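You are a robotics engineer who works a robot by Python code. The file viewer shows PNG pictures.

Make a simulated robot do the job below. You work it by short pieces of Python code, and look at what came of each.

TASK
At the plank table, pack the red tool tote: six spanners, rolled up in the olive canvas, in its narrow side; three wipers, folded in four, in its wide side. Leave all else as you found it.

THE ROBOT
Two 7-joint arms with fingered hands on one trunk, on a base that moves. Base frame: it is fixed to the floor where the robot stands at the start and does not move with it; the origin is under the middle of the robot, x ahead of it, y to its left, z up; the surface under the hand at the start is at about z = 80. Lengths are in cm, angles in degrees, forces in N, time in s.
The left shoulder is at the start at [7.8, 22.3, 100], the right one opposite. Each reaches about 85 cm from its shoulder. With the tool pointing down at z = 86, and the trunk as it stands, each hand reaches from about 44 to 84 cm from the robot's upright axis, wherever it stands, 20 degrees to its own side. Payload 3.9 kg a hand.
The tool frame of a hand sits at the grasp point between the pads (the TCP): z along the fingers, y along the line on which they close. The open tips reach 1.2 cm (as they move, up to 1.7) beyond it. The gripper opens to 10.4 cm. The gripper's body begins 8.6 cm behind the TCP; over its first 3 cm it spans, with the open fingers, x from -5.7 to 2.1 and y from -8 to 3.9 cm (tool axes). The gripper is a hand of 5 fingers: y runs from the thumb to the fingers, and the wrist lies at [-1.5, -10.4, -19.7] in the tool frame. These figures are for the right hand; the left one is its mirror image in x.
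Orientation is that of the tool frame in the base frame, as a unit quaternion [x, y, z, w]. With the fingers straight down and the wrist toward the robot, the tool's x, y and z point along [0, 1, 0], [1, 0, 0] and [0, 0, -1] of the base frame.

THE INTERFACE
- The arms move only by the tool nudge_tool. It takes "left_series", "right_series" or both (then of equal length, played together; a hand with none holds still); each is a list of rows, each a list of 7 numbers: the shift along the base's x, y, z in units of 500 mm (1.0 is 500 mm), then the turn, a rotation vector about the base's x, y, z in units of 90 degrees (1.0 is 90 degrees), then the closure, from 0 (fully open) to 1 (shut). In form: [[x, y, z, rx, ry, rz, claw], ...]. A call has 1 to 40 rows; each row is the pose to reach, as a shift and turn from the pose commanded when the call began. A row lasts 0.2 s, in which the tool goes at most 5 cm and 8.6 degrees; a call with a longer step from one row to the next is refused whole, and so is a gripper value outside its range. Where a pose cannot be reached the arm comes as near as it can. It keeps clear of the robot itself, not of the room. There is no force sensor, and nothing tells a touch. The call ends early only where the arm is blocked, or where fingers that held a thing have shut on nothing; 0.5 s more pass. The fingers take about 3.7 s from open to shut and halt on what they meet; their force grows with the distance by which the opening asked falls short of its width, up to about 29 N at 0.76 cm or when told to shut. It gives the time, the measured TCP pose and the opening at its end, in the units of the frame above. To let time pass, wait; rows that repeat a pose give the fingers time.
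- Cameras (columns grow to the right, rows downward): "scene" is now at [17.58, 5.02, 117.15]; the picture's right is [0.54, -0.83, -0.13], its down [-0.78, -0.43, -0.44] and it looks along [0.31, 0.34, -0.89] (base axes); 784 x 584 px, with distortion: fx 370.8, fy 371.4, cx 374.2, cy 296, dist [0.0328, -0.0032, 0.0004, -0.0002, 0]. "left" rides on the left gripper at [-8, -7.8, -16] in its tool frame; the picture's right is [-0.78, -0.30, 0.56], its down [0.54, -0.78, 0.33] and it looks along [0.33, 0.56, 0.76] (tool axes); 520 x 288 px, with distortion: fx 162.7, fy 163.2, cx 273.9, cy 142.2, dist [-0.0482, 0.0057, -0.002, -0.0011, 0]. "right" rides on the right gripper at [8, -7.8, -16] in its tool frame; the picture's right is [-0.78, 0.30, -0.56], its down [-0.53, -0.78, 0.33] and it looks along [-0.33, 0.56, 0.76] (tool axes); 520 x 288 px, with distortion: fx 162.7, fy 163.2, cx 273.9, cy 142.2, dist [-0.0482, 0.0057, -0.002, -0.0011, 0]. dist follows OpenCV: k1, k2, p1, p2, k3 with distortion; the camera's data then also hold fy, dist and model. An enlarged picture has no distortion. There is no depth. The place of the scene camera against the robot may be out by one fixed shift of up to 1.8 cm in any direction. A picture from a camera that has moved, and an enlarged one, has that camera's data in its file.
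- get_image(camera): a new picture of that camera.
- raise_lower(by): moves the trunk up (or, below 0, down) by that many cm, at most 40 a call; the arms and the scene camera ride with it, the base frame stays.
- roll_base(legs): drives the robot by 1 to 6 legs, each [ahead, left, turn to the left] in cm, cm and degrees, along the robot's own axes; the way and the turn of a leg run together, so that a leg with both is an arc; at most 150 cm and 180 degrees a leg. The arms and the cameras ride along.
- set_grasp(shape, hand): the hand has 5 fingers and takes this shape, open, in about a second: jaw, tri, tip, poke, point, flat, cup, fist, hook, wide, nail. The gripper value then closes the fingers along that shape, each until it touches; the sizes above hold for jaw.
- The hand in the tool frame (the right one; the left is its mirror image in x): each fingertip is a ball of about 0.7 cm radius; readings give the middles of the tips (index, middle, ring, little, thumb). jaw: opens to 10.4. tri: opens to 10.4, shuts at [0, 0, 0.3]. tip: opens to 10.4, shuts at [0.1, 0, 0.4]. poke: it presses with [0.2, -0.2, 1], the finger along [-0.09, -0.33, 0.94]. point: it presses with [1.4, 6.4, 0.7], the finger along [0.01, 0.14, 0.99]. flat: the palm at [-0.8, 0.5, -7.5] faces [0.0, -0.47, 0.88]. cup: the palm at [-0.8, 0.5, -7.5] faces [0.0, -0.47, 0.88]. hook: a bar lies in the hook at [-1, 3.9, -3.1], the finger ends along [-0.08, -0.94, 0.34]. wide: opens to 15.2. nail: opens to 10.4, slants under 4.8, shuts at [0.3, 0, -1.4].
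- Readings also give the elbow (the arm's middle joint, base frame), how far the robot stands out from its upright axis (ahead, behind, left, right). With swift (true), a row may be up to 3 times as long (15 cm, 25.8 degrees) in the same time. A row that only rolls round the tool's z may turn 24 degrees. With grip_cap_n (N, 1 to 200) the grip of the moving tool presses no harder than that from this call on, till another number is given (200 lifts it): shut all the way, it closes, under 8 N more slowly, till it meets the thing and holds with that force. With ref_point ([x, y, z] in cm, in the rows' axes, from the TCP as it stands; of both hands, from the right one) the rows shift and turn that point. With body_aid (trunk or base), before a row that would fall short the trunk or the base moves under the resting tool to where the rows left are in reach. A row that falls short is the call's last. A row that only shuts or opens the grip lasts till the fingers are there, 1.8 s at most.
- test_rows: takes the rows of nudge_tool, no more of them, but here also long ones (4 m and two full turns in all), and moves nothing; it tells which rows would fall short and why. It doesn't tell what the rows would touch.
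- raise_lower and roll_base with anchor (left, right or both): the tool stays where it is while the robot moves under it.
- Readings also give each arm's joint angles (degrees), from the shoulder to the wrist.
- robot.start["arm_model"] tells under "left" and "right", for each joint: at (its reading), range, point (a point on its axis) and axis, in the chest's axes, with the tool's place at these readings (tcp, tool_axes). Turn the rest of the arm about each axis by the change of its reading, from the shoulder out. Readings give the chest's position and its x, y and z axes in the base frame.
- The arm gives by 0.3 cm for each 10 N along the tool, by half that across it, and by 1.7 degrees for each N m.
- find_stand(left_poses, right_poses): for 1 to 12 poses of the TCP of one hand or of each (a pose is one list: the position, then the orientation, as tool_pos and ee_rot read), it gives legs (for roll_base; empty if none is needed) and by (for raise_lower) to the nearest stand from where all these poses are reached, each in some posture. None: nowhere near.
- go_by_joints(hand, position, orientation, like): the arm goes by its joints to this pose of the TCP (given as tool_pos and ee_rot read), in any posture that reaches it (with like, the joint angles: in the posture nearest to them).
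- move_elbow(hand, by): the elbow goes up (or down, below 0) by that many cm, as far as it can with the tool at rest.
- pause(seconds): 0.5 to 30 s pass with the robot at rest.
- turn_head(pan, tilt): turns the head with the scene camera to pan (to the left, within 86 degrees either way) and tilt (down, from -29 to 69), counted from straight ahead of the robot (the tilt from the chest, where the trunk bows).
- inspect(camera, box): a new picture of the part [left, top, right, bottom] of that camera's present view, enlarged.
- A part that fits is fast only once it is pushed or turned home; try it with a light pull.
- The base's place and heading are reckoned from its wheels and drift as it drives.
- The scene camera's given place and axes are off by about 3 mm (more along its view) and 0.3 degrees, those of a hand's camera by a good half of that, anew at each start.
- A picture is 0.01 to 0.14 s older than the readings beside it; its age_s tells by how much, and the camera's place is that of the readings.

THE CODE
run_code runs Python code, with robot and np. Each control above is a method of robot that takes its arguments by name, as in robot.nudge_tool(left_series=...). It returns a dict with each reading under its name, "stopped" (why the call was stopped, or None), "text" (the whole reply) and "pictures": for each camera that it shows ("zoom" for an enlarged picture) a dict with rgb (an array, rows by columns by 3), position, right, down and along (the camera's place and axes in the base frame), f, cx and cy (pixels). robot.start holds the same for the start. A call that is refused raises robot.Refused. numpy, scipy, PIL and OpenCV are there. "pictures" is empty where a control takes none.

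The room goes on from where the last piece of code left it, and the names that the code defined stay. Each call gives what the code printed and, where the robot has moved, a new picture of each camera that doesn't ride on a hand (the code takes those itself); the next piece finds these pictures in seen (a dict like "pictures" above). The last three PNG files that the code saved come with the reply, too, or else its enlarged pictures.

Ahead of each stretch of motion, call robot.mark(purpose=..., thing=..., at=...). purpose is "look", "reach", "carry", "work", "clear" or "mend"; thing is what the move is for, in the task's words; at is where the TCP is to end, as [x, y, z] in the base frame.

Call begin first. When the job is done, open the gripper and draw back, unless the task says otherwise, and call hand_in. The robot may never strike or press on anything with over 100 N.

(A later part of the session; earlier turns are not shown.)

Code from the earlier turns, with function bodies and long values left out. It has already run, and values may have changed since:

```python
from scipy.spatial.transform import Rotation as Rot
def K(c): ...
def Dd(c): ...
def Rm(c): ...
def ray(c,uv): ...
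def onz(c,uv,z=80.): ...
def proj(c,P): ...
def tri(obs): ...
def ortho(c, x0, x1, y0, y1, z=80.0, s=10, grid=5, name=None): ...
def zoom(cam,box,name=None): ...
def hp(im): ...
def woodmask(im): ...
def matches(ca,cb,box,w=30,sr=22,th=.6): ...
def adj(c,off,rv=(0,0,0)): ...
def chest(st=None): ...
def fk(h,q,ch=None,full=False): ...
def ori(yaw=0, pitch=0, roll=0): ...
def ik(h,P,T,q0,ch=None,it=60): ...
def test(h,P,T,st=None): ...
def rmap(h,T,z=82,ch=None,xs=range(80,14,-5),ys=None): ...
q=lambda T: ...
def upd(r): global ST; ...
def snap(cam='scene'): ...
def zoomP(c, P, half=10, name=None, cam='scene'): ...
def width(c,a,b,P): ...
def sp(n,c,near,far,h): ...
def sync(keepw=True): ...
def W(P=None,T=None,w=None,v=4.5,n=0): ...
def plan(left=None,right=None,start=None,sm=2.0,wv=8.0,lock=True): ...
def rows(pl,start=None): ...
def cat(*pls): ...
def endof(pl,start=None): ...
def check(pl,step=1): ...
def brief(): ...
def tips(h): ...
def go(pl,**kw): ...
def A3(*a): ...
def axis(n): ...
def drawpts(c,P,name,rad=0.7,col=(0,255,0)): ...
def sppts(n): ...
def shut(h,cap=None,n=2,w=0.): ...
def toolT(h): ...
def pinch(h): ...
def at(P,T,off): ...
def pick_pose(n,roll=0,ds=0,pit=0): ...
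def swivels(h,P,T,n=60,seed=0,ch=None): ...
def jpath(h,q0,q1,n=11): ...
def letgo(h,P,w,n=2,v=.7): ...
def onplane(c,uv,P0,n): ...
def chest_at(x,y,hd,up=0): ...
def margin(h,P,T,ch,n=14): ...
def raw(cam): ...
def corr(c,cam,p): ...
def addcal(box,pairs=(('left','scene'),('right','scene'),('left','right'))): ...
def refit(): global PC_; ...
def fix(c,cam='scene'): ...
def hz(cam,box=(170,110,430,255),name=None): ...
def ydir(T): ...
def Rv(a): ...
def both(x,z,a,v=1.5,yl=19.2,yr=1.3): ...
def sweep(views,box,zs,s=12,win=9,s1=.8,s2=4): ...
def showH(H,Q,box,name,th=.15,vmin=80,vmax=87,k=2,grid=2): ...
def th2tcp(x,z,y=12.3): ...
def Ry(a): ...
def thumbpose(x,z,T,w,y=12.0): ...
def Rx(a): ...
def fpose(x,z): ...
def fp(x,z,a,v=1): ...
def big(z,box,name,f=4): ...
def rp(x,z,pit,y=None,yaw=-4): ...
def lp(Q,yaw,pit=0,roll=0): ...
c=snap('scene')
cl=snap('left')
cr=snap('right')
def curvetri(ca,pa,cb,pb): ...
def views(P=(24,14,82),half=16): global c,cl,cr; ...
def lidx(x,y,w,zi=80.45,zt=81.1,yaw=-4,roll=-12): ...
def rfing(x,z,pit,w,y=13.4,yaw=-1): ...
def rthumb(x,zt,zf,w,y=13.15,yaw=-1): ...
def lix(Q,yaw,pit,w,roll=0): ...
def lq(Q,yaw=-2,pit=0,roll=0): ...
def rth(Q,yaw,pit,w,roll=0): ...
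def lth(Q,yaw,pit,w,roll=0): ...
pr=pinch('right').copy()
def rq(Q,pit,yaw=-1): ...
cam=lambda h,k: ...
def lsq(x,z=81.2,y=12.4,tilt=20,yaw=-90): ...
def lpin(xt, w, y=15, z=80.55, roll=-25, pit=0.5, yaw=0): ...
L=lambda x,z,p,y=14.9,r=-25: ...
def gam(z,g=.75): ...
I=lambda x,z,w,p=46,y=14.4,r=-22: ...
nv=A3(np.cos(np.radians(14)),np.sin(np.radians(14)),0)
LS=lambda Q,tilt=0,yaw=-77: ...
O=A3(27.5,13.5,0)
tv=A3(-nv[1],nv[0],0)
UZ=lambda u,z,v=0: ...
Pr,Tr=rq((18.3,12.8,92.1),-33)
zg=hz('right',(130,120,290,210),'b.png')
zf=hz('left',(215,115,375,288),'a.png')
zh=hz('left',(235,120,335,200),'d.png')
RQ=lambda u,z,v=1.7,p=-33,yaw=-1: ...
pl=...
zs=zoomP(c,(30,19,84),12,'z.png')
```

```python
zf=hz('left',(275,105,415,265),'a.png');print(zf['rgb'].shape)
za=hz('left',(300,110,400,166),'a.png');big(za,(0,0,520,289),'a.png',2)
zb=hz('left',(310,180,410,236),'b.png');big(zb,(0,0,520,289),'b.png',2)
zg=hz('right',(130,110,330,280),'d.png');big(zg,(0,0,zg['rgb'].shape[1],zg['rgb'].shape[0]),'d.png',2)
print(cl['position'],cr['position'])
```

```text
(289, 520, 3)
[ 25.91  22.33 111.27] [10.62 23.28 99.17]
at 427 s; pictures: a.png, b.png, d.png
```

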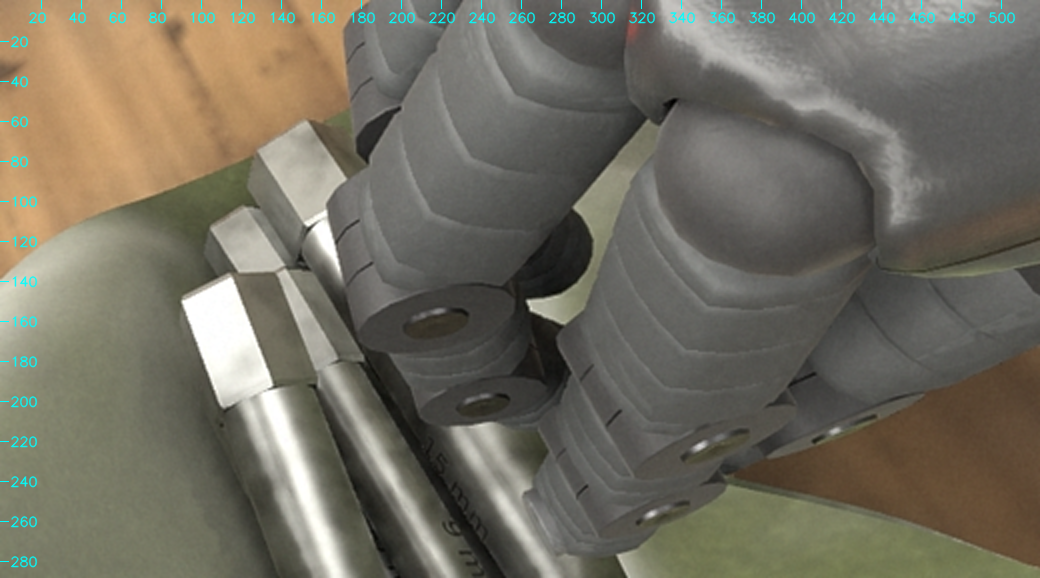

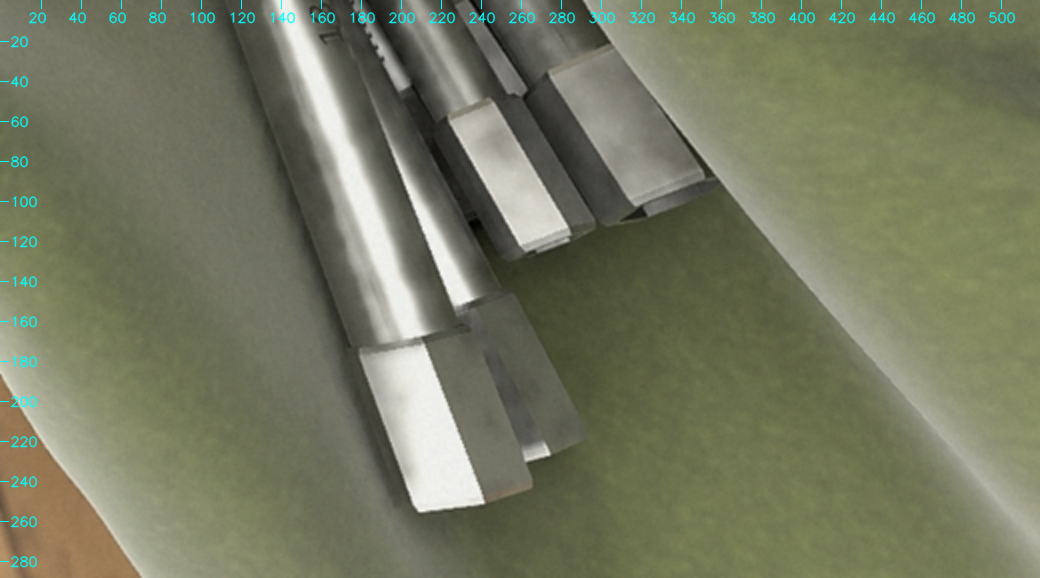

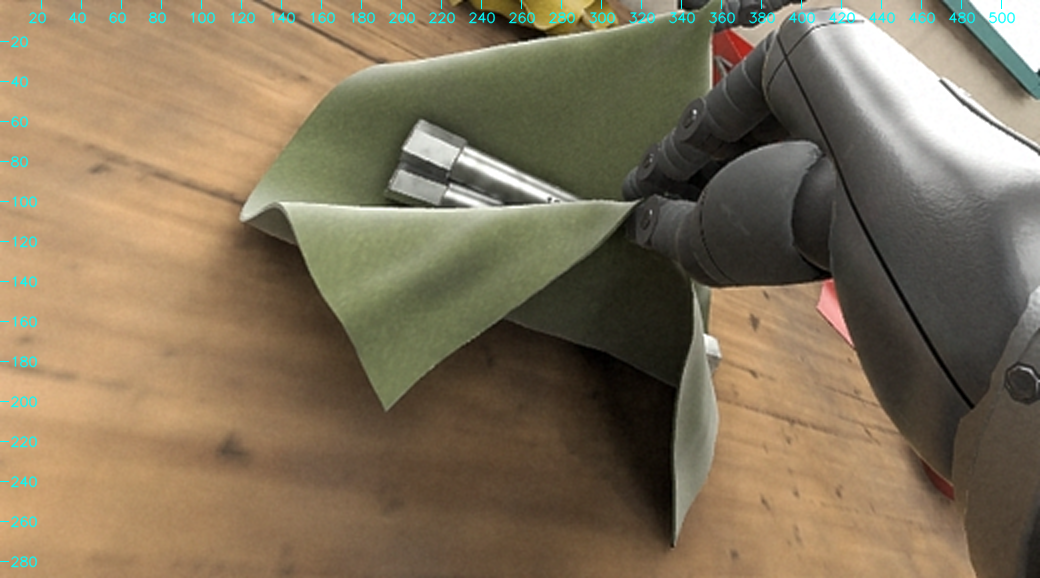

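```python
print('C left',tri([(zb,(208,254)),(zg,(210,59)),(zs,(256,240))]))
print('C left2',tri([(zb,(241,250)),(zg,(201,75)),(zs,(246,263))]))
print('A left',tri([(zb,(274,226)),(zg,(199,82)),(zs,(256,303))]))
print('E right',tri([(za,(154,59)),(zg,(358,169))]))
print('C right',tri([(za,(91,149)),(zs,(733,286))]))
for nm,cm,uv,zz in [('E left',zb,(335,97),83),('D left',zb,(272,118),83),('E right',za,(140,65),82.5),('edge',za,(100,85),80.5),('edge2',za,(170,55),80.5)]:
    print(nm,[onz(cm,uv,z_).round(1) for z_ in (zz-1,zz,zz+1)])
print('left fold',tri([(zg,(120,108)),(zs,(113,440))]))
ortho(cl,16,40,-4,32,z=82.5,s=24,grid=2,name='o.png');
```

```text
C left (array([31.34, 23.76, 83.95]), [0.044332524727955194, 0.05510065908334942, 0.08331348615507676])
C left2 (array([30.69, 23.84, 82.89]), [0.04963899268742347, 0.36374594208958777, 0.37861408872391783])
A left (array([29.58, 23.41, 82.79]), [0.03778275809631415, 0.06666763407954415, 0.09711565116903707])
E right (array([28.58,  5.39, 82.84]), [0.20065396172344563, 0.20065396172344832])
C right (array([31.39,  8.87, 85.13]), [0.032300159179932474, 0.032300159179941904])
E left [array([26.6, 20.4, 82. ]), array([26.6, 20.4, 83. ]), array([26.6, 20.5, 84. ])]
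D left [array([28.5, 20.6, 82. ]), array([28.4, 20.6, 83. ]), array([28.3, 20.7, 84. ])]
E right [array([29.2,  4.3, 81.5]), array([29.1,  4.9, 82.5]), array([29. ,  5.5, 83.5])]
edge [array([31.3,  3.2, 79.5]), array([31.1,  3.8, 80.5]), array([31. ,  4.4, 81.5])]
edge2 [array([28.2,  3.3, 79.5]), array([28.1,  3.9, 80.5]), array([28. ,  4.5, 81.5])]
left fold (array([24.29, 26.37, 82.55]), [0.05917182494936307, 0.0591718249493755])
at 427 s; pictures: o.png
```

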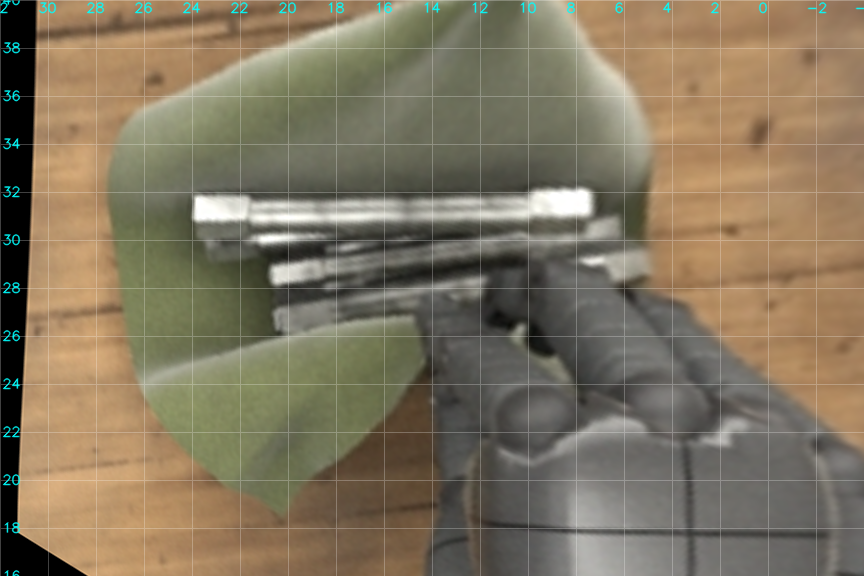

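```python
LP=lambda Q,yaw=-80,p=0,tilt=0:(lambda T:(at(Q,T,(0,0,.33)),T))(Rot.from_euler('z',yaw,degrees=True).as_matrix()@ori(0,p,-tilt))
pl=plan(left=[W(*LP((38.2,16.1,93.2),-80,-16),v=1.2),W(*LP((40.6,16.3,90.9),-80,-28),v=1.2),W(n=1),W(n=1)],
        right=[W(*rq((26.8,15.2,89.2),-20)),W(*rq((28.2,15.2,88.8),2)),W(*rq((30.2,15.2,87.6),25),v=1),W(*rq((31.7,15.2,86.2),40),v=1)],sm=1.5)
check(pl)
for a,b in list(zip(pl['left'],pl['right']))[::2]: print(cam('left',a).round(0),cam('right',b).round(0),np.linalg.norm(cam('left',a)-cam('right',b)).round(1))
```

```text
rows 13 step 1 | every row is in reach
[ 26.  23. 111.] [11. 23. 99.] 18.8
[ 28.  25. 108.] [ 13.  23. 101.] 16.0
[ 29.  28. 105.] [ 17.  23. 104.] 13.1
[ 30.  29. 102.] [ 22.  23. 105.] 10.9
[ 30.  29. 102.] [ 28.  23. 106.] 8.0
[ 30.  29. 102.] [ 33.  23. 105.] 7.7
[ 30.  29. 102.] [ 37.  23. 104.] 9.2
at 427 s; pictures: scene
```

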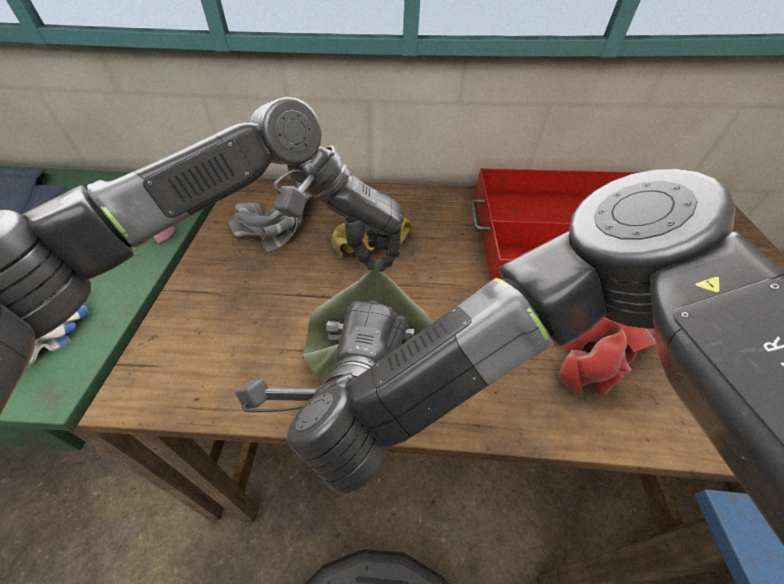

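```python
def rqr(Q,pit,roll=0,yaw=-1):
    T=ori(yaw,pit,roll);return at(Q,T,pr),T
pl=plan(left=[W(*LP((38.2,16.1,93.2),-80,-18),v=1.2),W(*LP((40.8,16.3,90.7),-80,-32),v=1.2),W(n=1),W(n=1)],
        right=[W(*rqr((26.8,15.2,89.2),-20)),W(*rqr((28.2,15.2,88.8),2,5)),W(*rqr((30.2,15.2,87.7),22,12),v=1),W(*rqr((31.7,15.2,86.5),37,15),v=1)],sm=1.5)
t=check(pl);print(cam('right',pl['right'][-1]))
assert 'every row' in t['text']
robot.mark(purpose='work',thing='olive canvas',at=list(pl['right'][-1][0].round(1)))
go(pl);brief();views()
zs=zoomP(c,(30,15,84),16,'z.png')
```

```text
rows 13 step 1 | every row is in reach
[ 36.47  18.37 105.28]
t 429.9 rows 13 wall 29
left [40.78, 16.43, 91.04] ypr [-80.03 -32.02  -0.24] w 0.79 q [63.5, 21.7, -54.3, 53.0, 121.1, -66.9, -79.1] elb [9.2, 42.2, 103.0] err [ 0.01 -0.04  0.06]
right [31.94, 15.02, 86.71] ypr [-0.7  36.94 15.11] w 0.0 q [84.0, 14.5, -93.1, 73.3, -92.5, 71.2, -104.7] elb [20.6, -18.3, 112.1] err [-0.16  0.16  0.12]
at 430 s; pictures: scene, h.png, z.png
```

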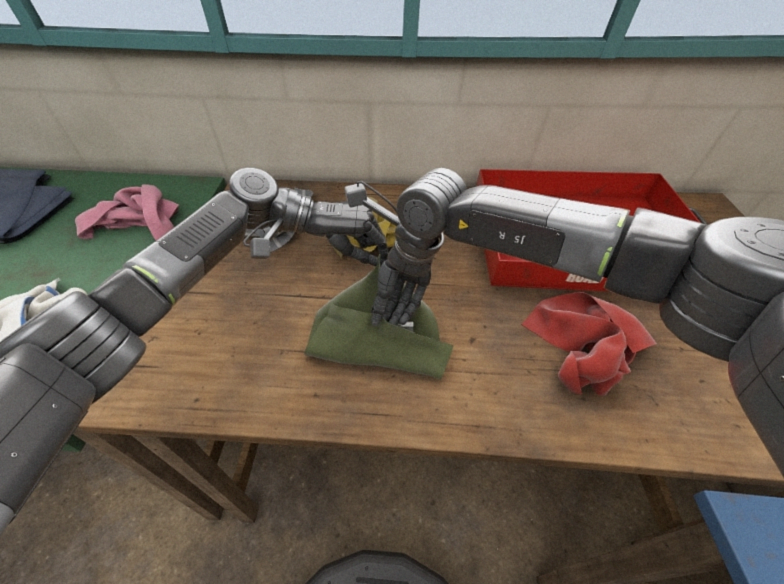

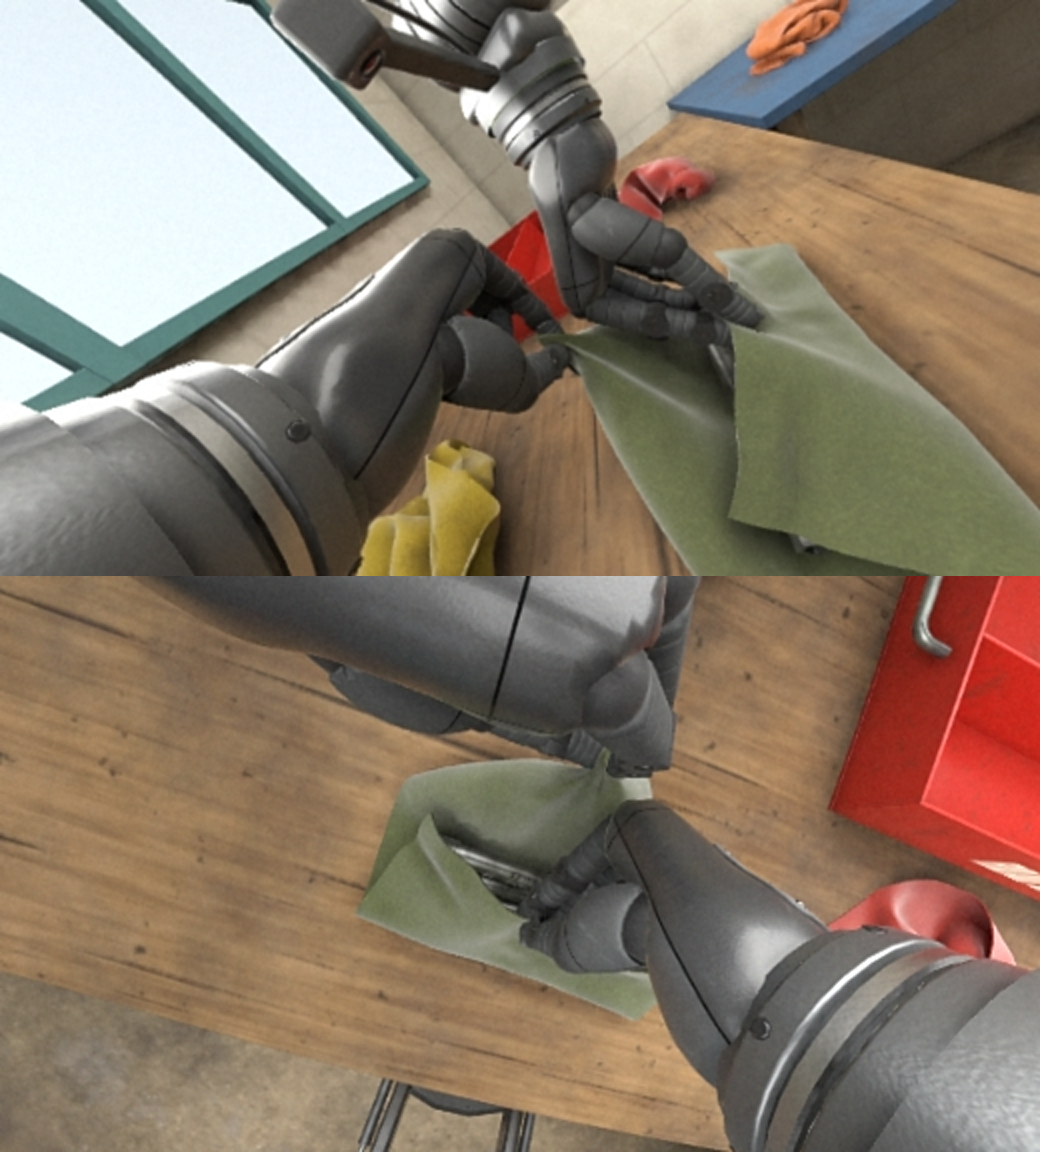

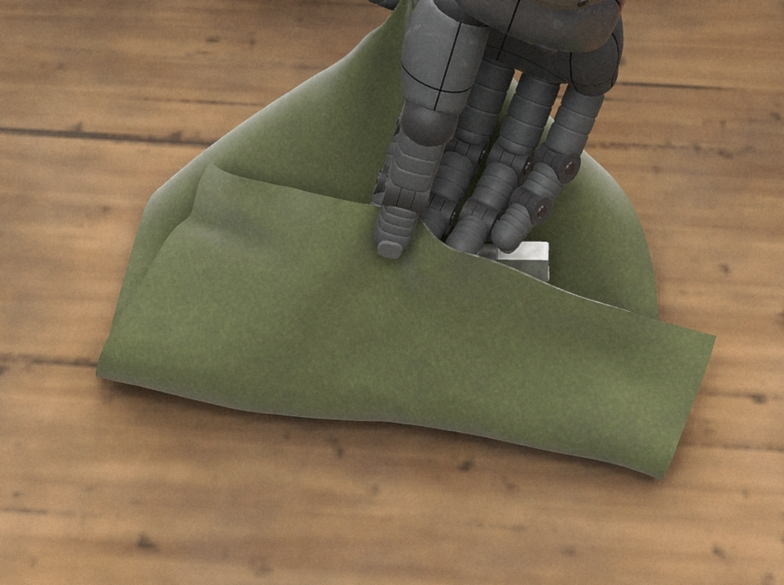

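```python
za=hz('right',(170,80,350,230),'a.png');big(za,(0,0,za['rgb'].shape[1],za['rgb'].shape[0]),'a.png',2)
zb=hz('left',(310,110,520,288),'b.png');big(zb,(0,0,zb['rgb'].shape[1],zb['rgb'].shape[0]),'b.png',2)
box=(20,38,0,28)
H,Q,_=sweep([zs,cl,cr],box,np.arange(80,90,.15));showH(H,Q,box,'d.png',.12,80,89,2,2)
```

```text
at 431 s; pictures: a.png, b.png, d.png
```

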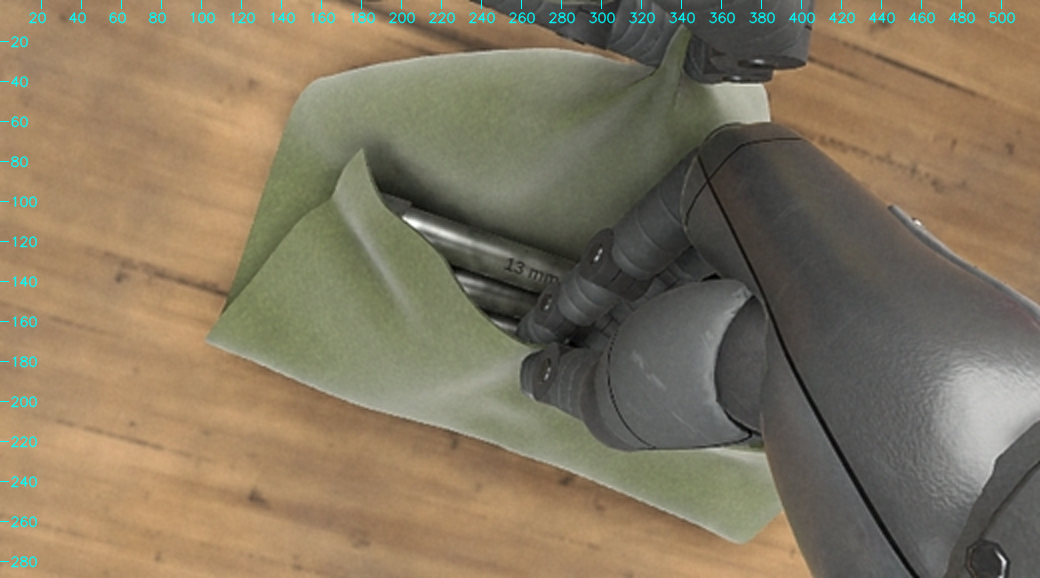

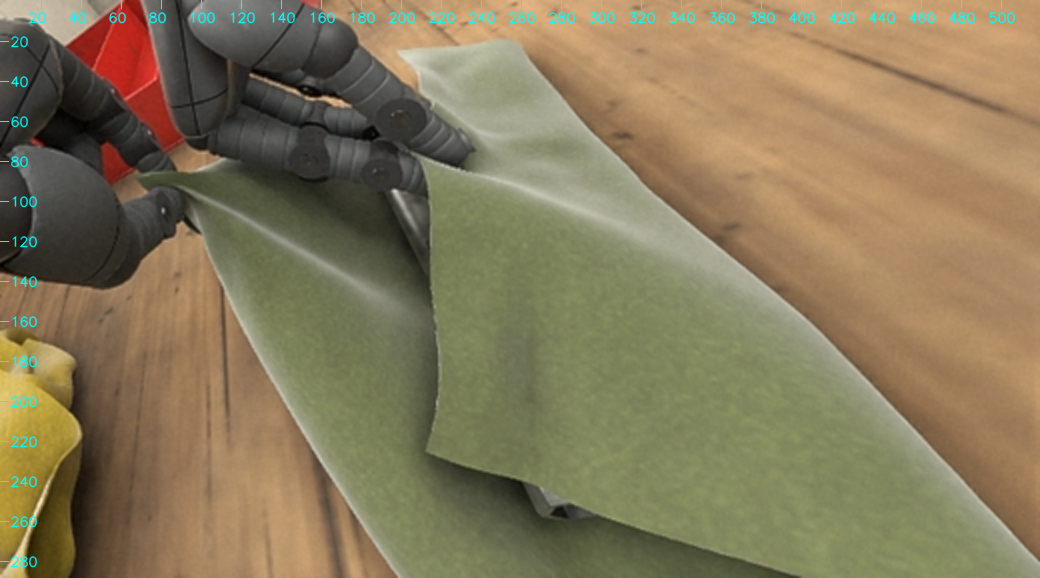

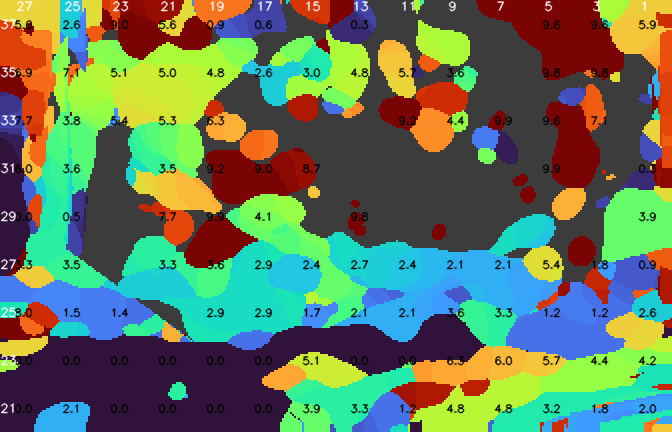

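```python
print('left corner',tri([(za,(180,74)),(zb,(213,225)),(zs,(211,163))]))
print('right corner',tri([(zb,(199,25)),(zs,(716,336))]))
print('fold left',tri([(za,(103,170)),(zs,(97,375))]))
print('fold right',tri([(za,(370,271)),(zs,(660,478)),(zb,(260,21))]))
print('C right');curvetri(zs,[(548,242),(500,243)],za,[(190,95),(300,128),(420,165)])
for uv in [(203,105),(265,133)]: print('C',[onz(za,uv,z_).round(1) for z_ in (82,83,84)])
print('C left end',[onz(zb,(275,252),z_).round(1) for z_ in (82,83,84)])
for uv in [(180,203),(250,220),(310,245)]: print('near fold',onz(za,uv,81.3).round(1))
print(tips('right'))
```

```text
left corner (array([34.96, 23.73, 84.71]), [0.17834545597419302, 0.09953618538291678, 0.2354878852475903])
right corner (array([31.37,  1.9 , 82.73]), [0.043762862160164936, 0.04376286216017183])
fold left (array([25.58, 26.59, 81.5 ]), [0.04160251677370297, 0.041602516773696724])
fold right (array([25.83,  3.21, 80.66]), [0.3820680043312745, 0.33975763896450045, 0.12005598323902396])
C right
(548, 242) [35.5  9.2 81.8] 0.0
(500, 243) [35.2 11.3 81.7] 0.02
C [array([33.4, 21.8, 82. ]), array([33.5, 21.6, 83. ]), array([33.6, 21.5, 84. ])]
C [array([33.4, 16.6, 82. ]), array([33.5, 16.7, 83. ]), array([33.6, 16.7, 84. ])]
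C left end [array([33.1, 24. , 82. ]), array([32.9, 24.4, 83. ]), array([32.8, 24.7, 84. ])]
near fold [25.4 20.3 81.3]
near fold [26.2 14.6 81.3]
near fold [26.2  9.1 81.3]
[[32.06 15.69 86.29]
 [31.67 14.08 85.86]
 [31.48 12.33 86.19]
 [32.03 10.62 86.6 ]
 [31.1  14.96 86.73]]
at 431 s; pictures: none, as the robot has not moved
```

```python
pl=plan(left=[W(*LP((40.4,16.3,91.2),-80,-32)),W(*LP((38.2,16.1,93.4),-80,-26),v=1.),W(*LP((35.6,15.9,95.0),-80,-14),v=.8)],
        right=[W(*rqr((31.3,15.2,86.3),8,8)),W(*rqr((31.0,15.2,86.3),-12,2)),W(*rqr((30.6,15.2,86.3),-24,0))],sm=1.5)
t=check(pl)
print([np.linalg.norm(cam('left',a)-cam('right',b)).round(1) for a,b in zip(pl['left'],pl['right'])])
assert 'every row' in t['text']
robot.mark(purpose='work',thing='olive canvas',at=list(pl['left'][-1][0].round(1)))
go(pl);brief();views()
zs=zoomP(c,(30,15,84),16,'z.png')
za=hz('left',(270,100,440,280),'a.png');big(za,(0,0,za['rgb'].shape[1],za['rgb'].shape[0]),'a.png',2)
```

```text
rows 13 step 1 | every row is in reach
[np.float64(13.5), np.float64(12.3), np.float64(11.3), np.float64(10.7), np.float64(10.2), np.float64(9.6), np.float64(9.6), np.float64(10.1), np.float64(10.8), np.float64(11.5), np.float64(12.5), np.float64(13.5), np.float64(14.0)]
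t 434.5 rows 13 wall 34
left [35.58, 16.05, 95.31] ypr [-79.8  -14.41  -0.13] w 0.79 q [72.9, 30.5, -66.0, 77.6, 108.3, -63.5, -51.0] elb [8.6, 46.6, 107.8] err [-0.01  0.07 -0.01]
right [30.58, 15.17, 86.92] ypr [ -0.94 -24.24   0.12] w 0.0 q [90.3, 2.9, -118.2, 104.6, -154.5, 94.7, -55.9] elb [20.7, -11.9, 114.6] err [-0.1   0.21  0.16]
at 435 s; pictures: scene, h.png, z.png, a.png
```

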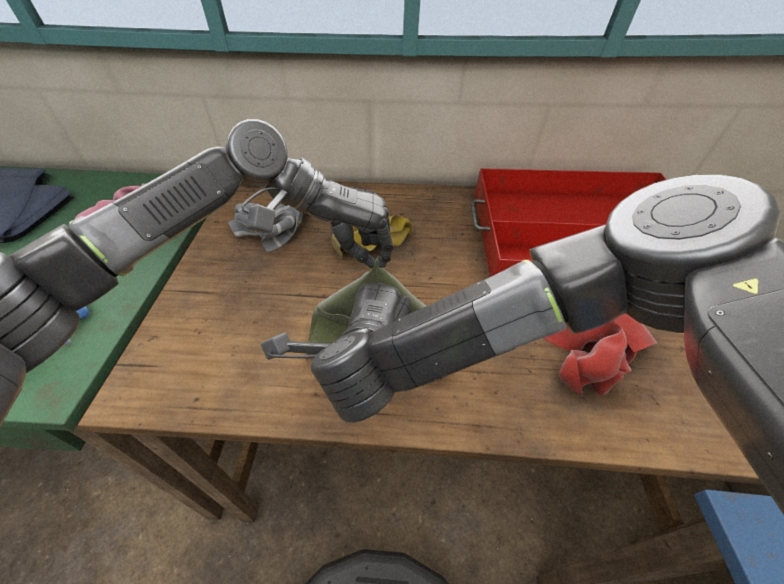

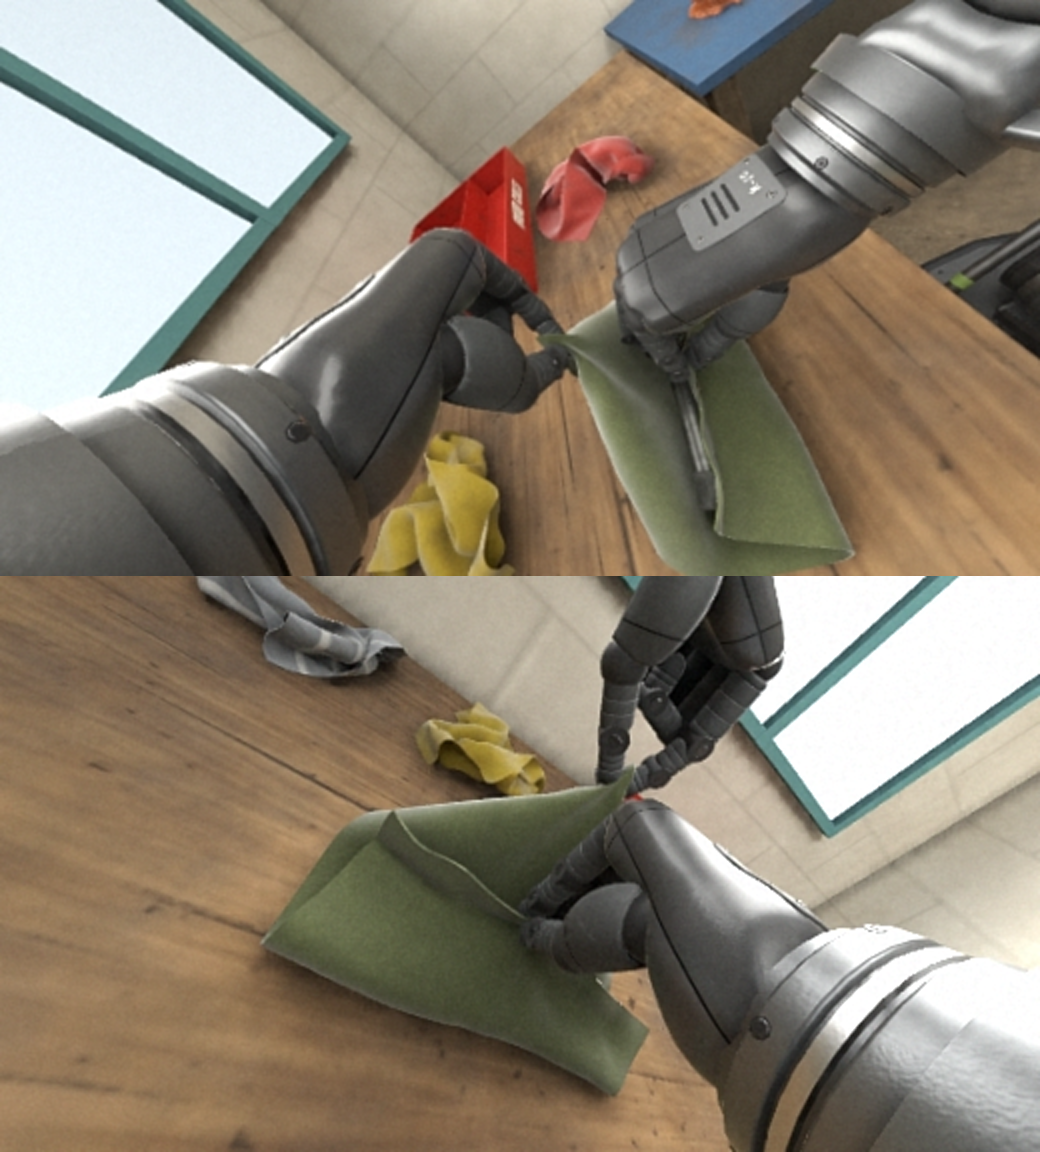

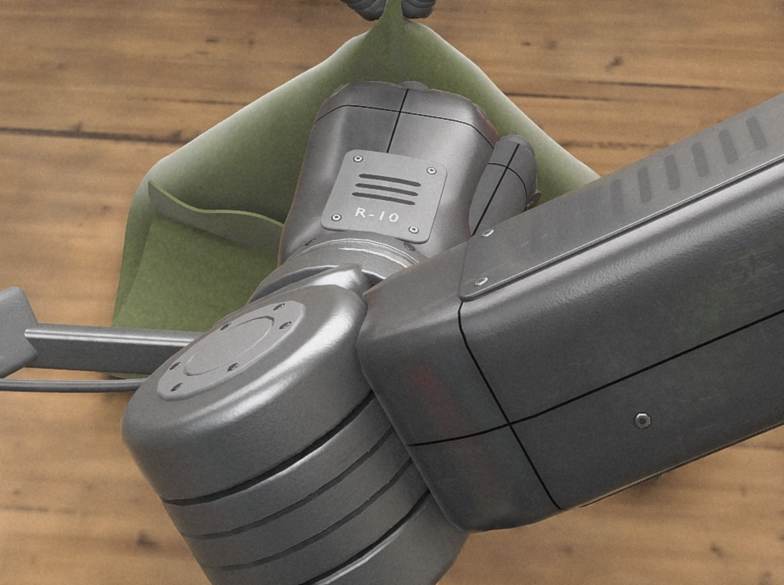

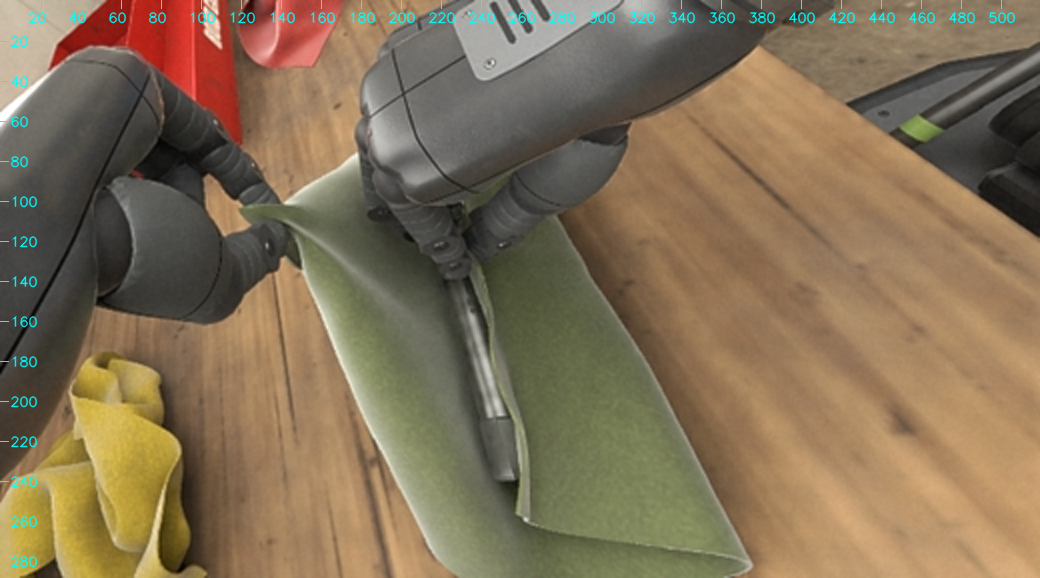

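```python
th=tips('right')[4];print(th)
RT=lambda x,z,p,w,y=14.9,yaw=-1,r=0:(*rth((x,y,z),yaw,p,w,r),w)
pl=plan(right=[W(*RT(30.1,85.85,-29,1.3),v=1),W(*RT(30.6,85.6,-37,2.4),v=.5)],sm=1)
t=check(pl);assert 'every row' in t['text']
robot.mark(purpose='clear',thing='olive canvas',at=list(pl['right'][-1][0].round(1)))
go(pl);brief();views();print(tips('right'))
za=hz('left',(270,100,440,280),'a.png');big(za,(0,0,za['rgb'].shape[1],za['rgb'].shape[0]),'a.png',2)
```

```text
[30.14 14.99 86.23]
rows 6 step 1 | every row is in reach
t 438.2 rows 6 wall 16
left [35.58, 16.03, 95.35] ypr [-79.91 -14.4   -0.23] w 0.79 q [72.9, 30.5, -65.9, 77.5, 108.4, -63.6, -51.0] elb [8.7, 46.6, 107.8] err [-0.01  0.05  0.03]
right [31.85, 15.08, 87.09] ypr [ -0.99 -36.95   0.16] w 2.46 q [89.5, -1.6, -125.8, 102.2, -163.8, 101.4, -49.1] elb [20.3, -9.5, 114.0] err [-0.16  0.2   0.12]
[[33.58 15.7  87.91]
 [33.61 13.92 87.95]
 [33.29 12.24 88.21]
 [32.8  10.9  89.31]
 [30.4  15.16 85.65]]
at 438 s; pictures: scene, h.png, a.png
```

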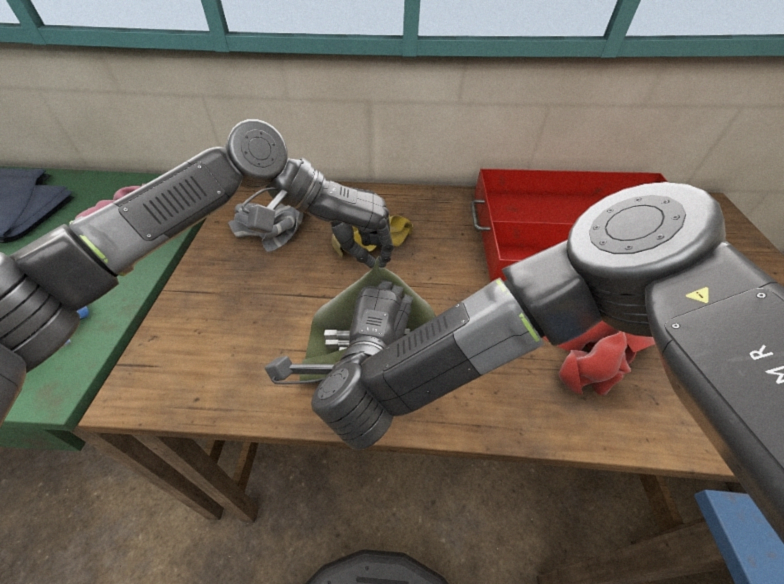

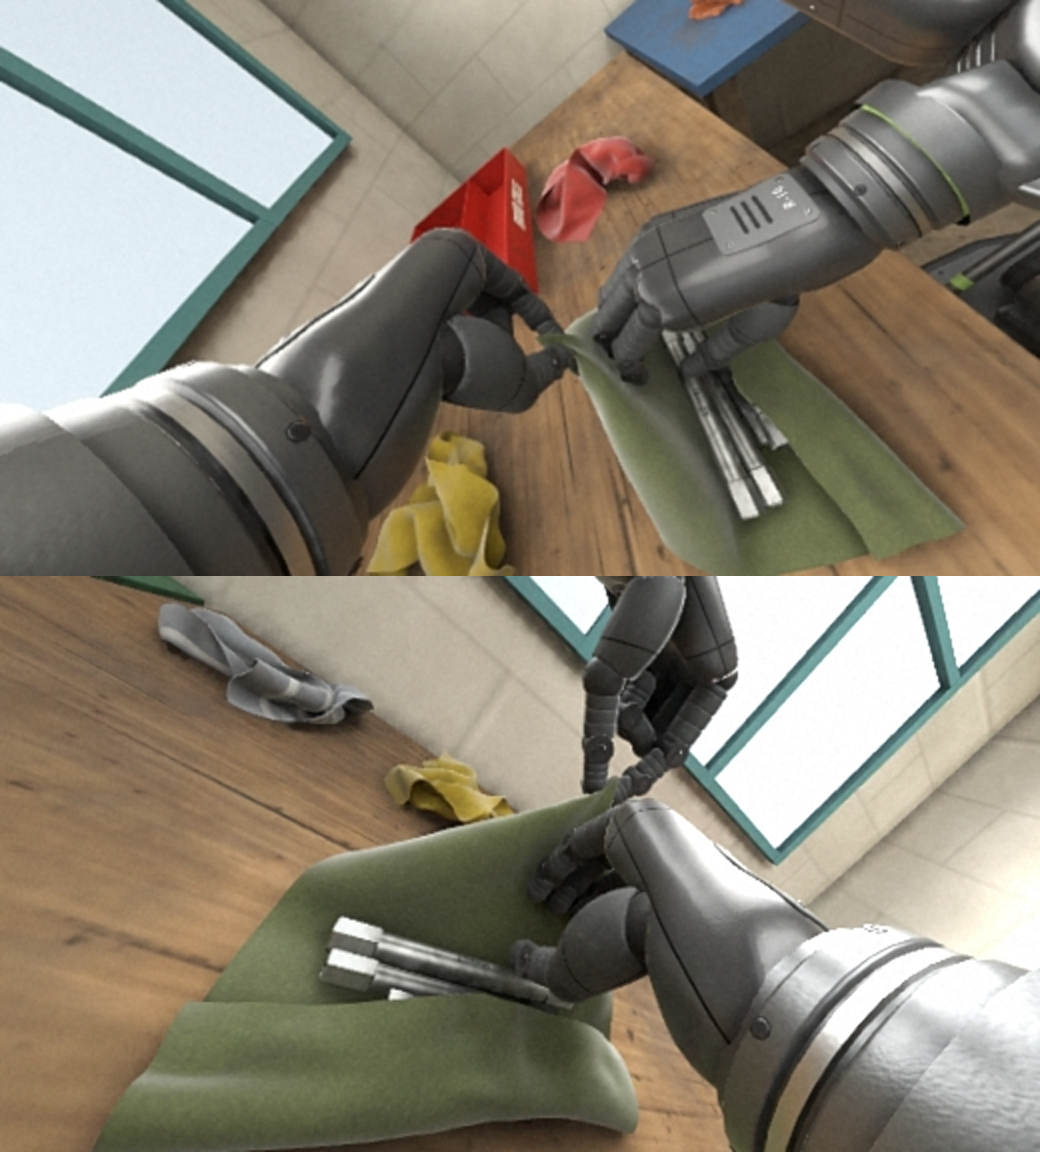

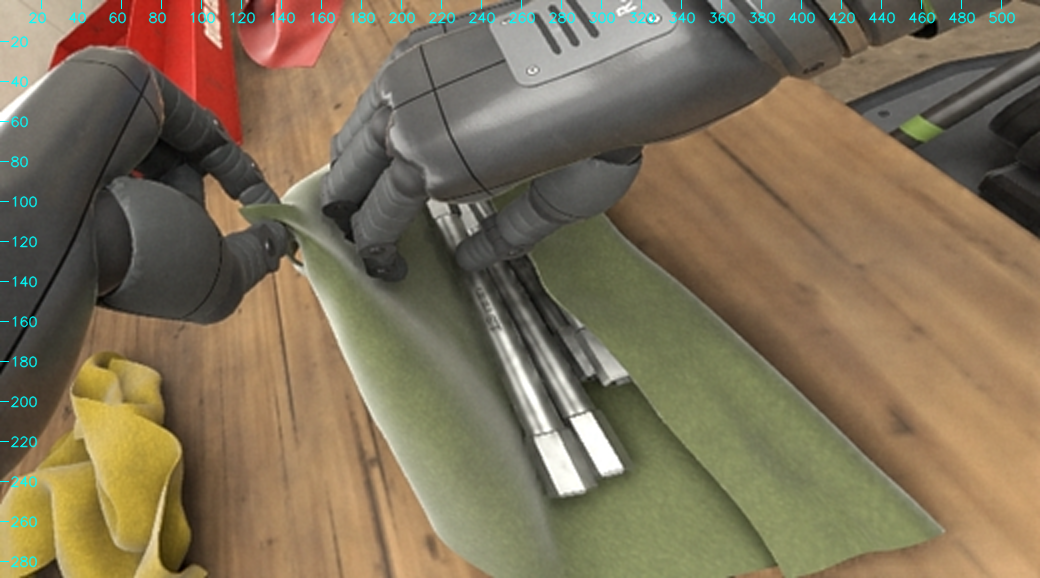

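```python
zb=hz('right',(60,150,340,288),'b.png');big(zb,(0,0,zb['rgb'].shape[1],zb['rgb'].shape[0]),'b.png',2)
zs=zoomP(c,(27,20,82),10,'z.png')
ortho(cl,16,38,0,30,z=82.3,s=26,grid=2,name='o.png');print(cl['position'])
```

```text
[ 25.73  25.97 108.94]
at 438 s; pictures: b.png, z.png, o.png
```

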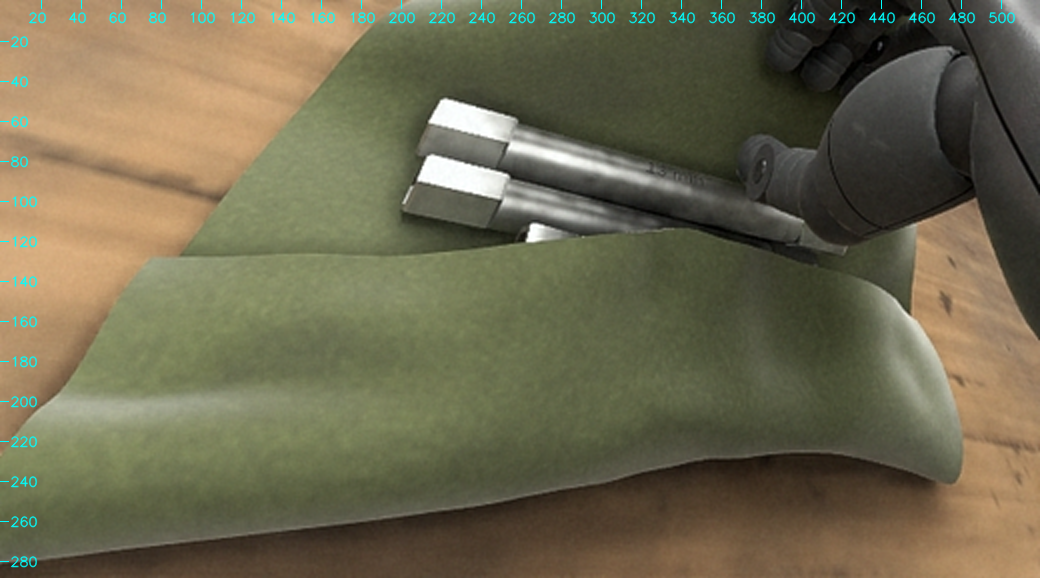

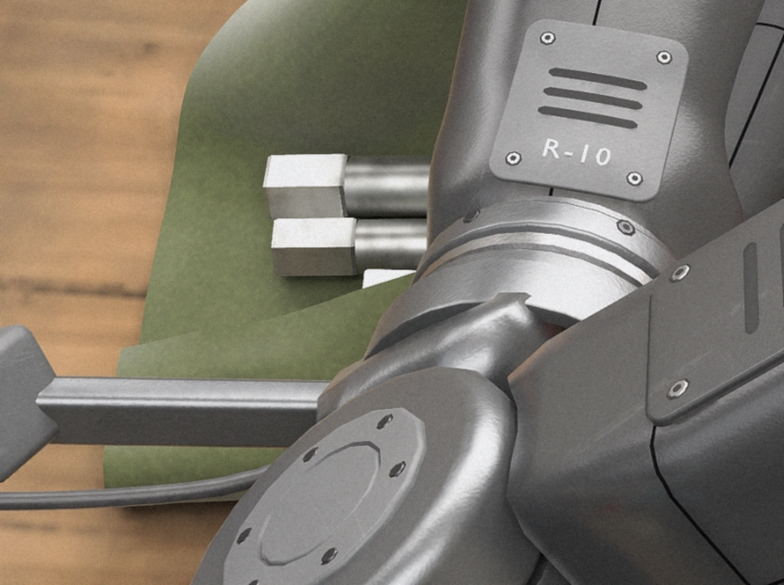

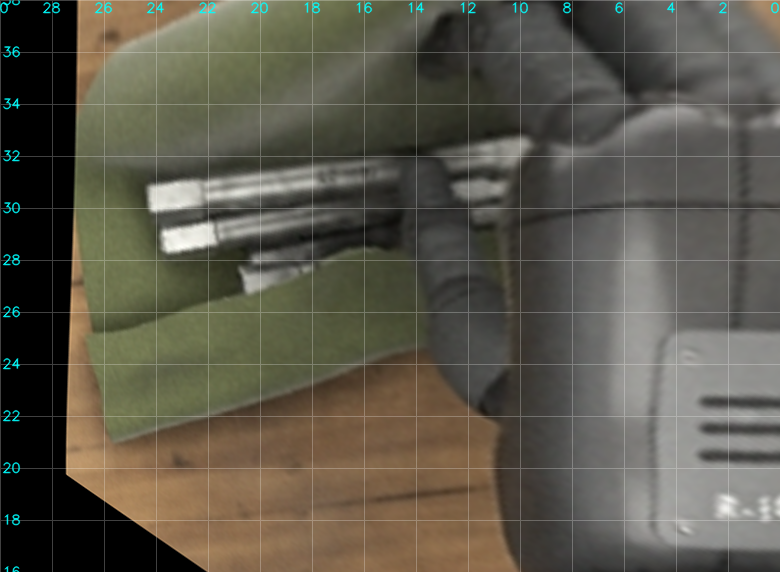

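```python
print('C',tri([(zs,(272,155)),(zb,(221,49))]),tri([(zs,(265,186)),(zb,(214,61))]))
print('A',tri([(zs,(276,219)),(zb,(215,77))]),tri([(zs,(273,248)),(zb,(209,90))]))
print('D',tri([(zs,(365,270)),(zb,(266,112))]))
print('corner',tri([(zs,(121,349)),(zb,(74,128))]))
print('edge');curvetri(zb,[(150,127),(200,127),(260,121),(300,116),(345,114),(380,124),(410,132)],za,[(389,288),(360,245),(335,215),(312,187),(290,165),(272,143),(265,127),(255,110)])
print('fold');curvetri(zb,[(100,270),(200,257),(300,240),(350,229)],za,[(471,265),(420,215),(380,177),(340,142),(303,108)])
print([onz(zb,(476,240),z_).round(1) for z_ in (80.5,81.5)],[onz(zb,(410,226),z_).round(1) for z_ in (80.5,81.5)])
```

```text
C (array([30.73, 24.34, 81.95]), [0.03584263501989687, 0.03584263501989515]) (array([29.75, 24.24, 81.88]), [0.020269814949534573, 0.020269814949529133])
A (array([28.87, 23.71, 81.75]), [0.025080979914807195, 0.02508097991480292]) (array([28.05, 23.57, 81.63]), [0.03316148746937236, 0.033161487469364315])
D (array([27.03, 20.71, 82.88]), [0.010753459485647507, 0.010753459485666734])
corner (array([24.76, 26.75, 80.97]), [0.053470425384844304, 0.05347042538485234])
edge
(150, 127) [25.6 24.7 81.2] 0.02
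(200, 127) [26.1 23.  81.6] 0.01
(260, 121) [26.8 20.7 82.5] 0.01
(300, 116) [27.5 19.  83. ] 0.01
(345, 114) [28.2 16.6 83.7] 0.01
(380, 124) [28.4 14.2 84. ] 0.01
(410, 132) [28.2 13.1 84.6] 0.66
fold
(100, 270) [21.3 23.2 80.5] 0.0
(200, 257) [22.1 20.4 80.5] 0.0
(300, 240) [23.4 16.5 80.4] 0.02
(350, 229) [24.3 13.9 80.6] 0.0
[array([25.8,  3.1, 80.5]), array([25.2,  4.5, 81.5])] [array([25.4,  9.4, 80.5]), array([24.7, 10.3, 81.5])]
at 438 s; pictures: none, as the robot has not moved
```

```python
RF=lambda x,z,p,w,y,yaw=3:(*rfing(x,z,p,w,y,yaw),w)
pl1=plan(right=[W(*RT(28.5,87,-35,1.6),v=2),W(*RF(23.5,86.3,-28,.3,17),v=3),W(*RF(21.6,82.3,-25,.3,17.6),v=2)],sm=1.5)
pl2=plan(right=[W(*RF(23.6,82.2,-25,.3,17.7),v=1),W(*RF(25.0,83.1,-25,.3,17.8),v=.8),W(*RF(26.0,84.1,-25,.3,17.9),v=.8),W(*RF(27.0,84.6,-25,.3,17.9),v=.6)],start=endof(pl1),sm=1)
pl=cat(pl1,pl2);t=check(pl);assert 'every row' in t['text']
robot.mark(purpose='mend',thing='olive canvas',at=list(pl['right'][-1][0].round(1)))
go(pl);brief();views();print(tips('right'))
za=hz('left',(270,100,440,280),'a.png');big(za,(0,0,za['rgb'].shape[1],za['rgb'].shape[0]),'a.png',2)
```

```text
rows 17 step 1 | every row is in reach
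t 442.3 rows 17 wall 39
left [35.58, 16.01, 95.38] ypr [-79.91 -14.4   -0.23] w 0.79 q [72.9, 30.4, -65.9, 77.6, 108.4, -63.6, -51.0] elb [8.7, 46.6, 107.8] err [-0.01  0.03  0.06]
right [25.92, 18.28, 84.64] ypr [  3.03 -25.16  -0.18] w 0.23 q [82.7, -1.8, -117.0, 104.6, -161.2, 100.4, -57.5] elb [19.7, -9.3, 110.4] err [-0.13  0.18  0.09]
[[26.81 18.95 84.64]
 [26.93 17.25 84.59]
 [26.85 15.58 85.09]
 [26.59 14.09 86.15]
 [25.19 18.27 84.05]]
at 442 s; pictures: scene, h.png, a.png
```

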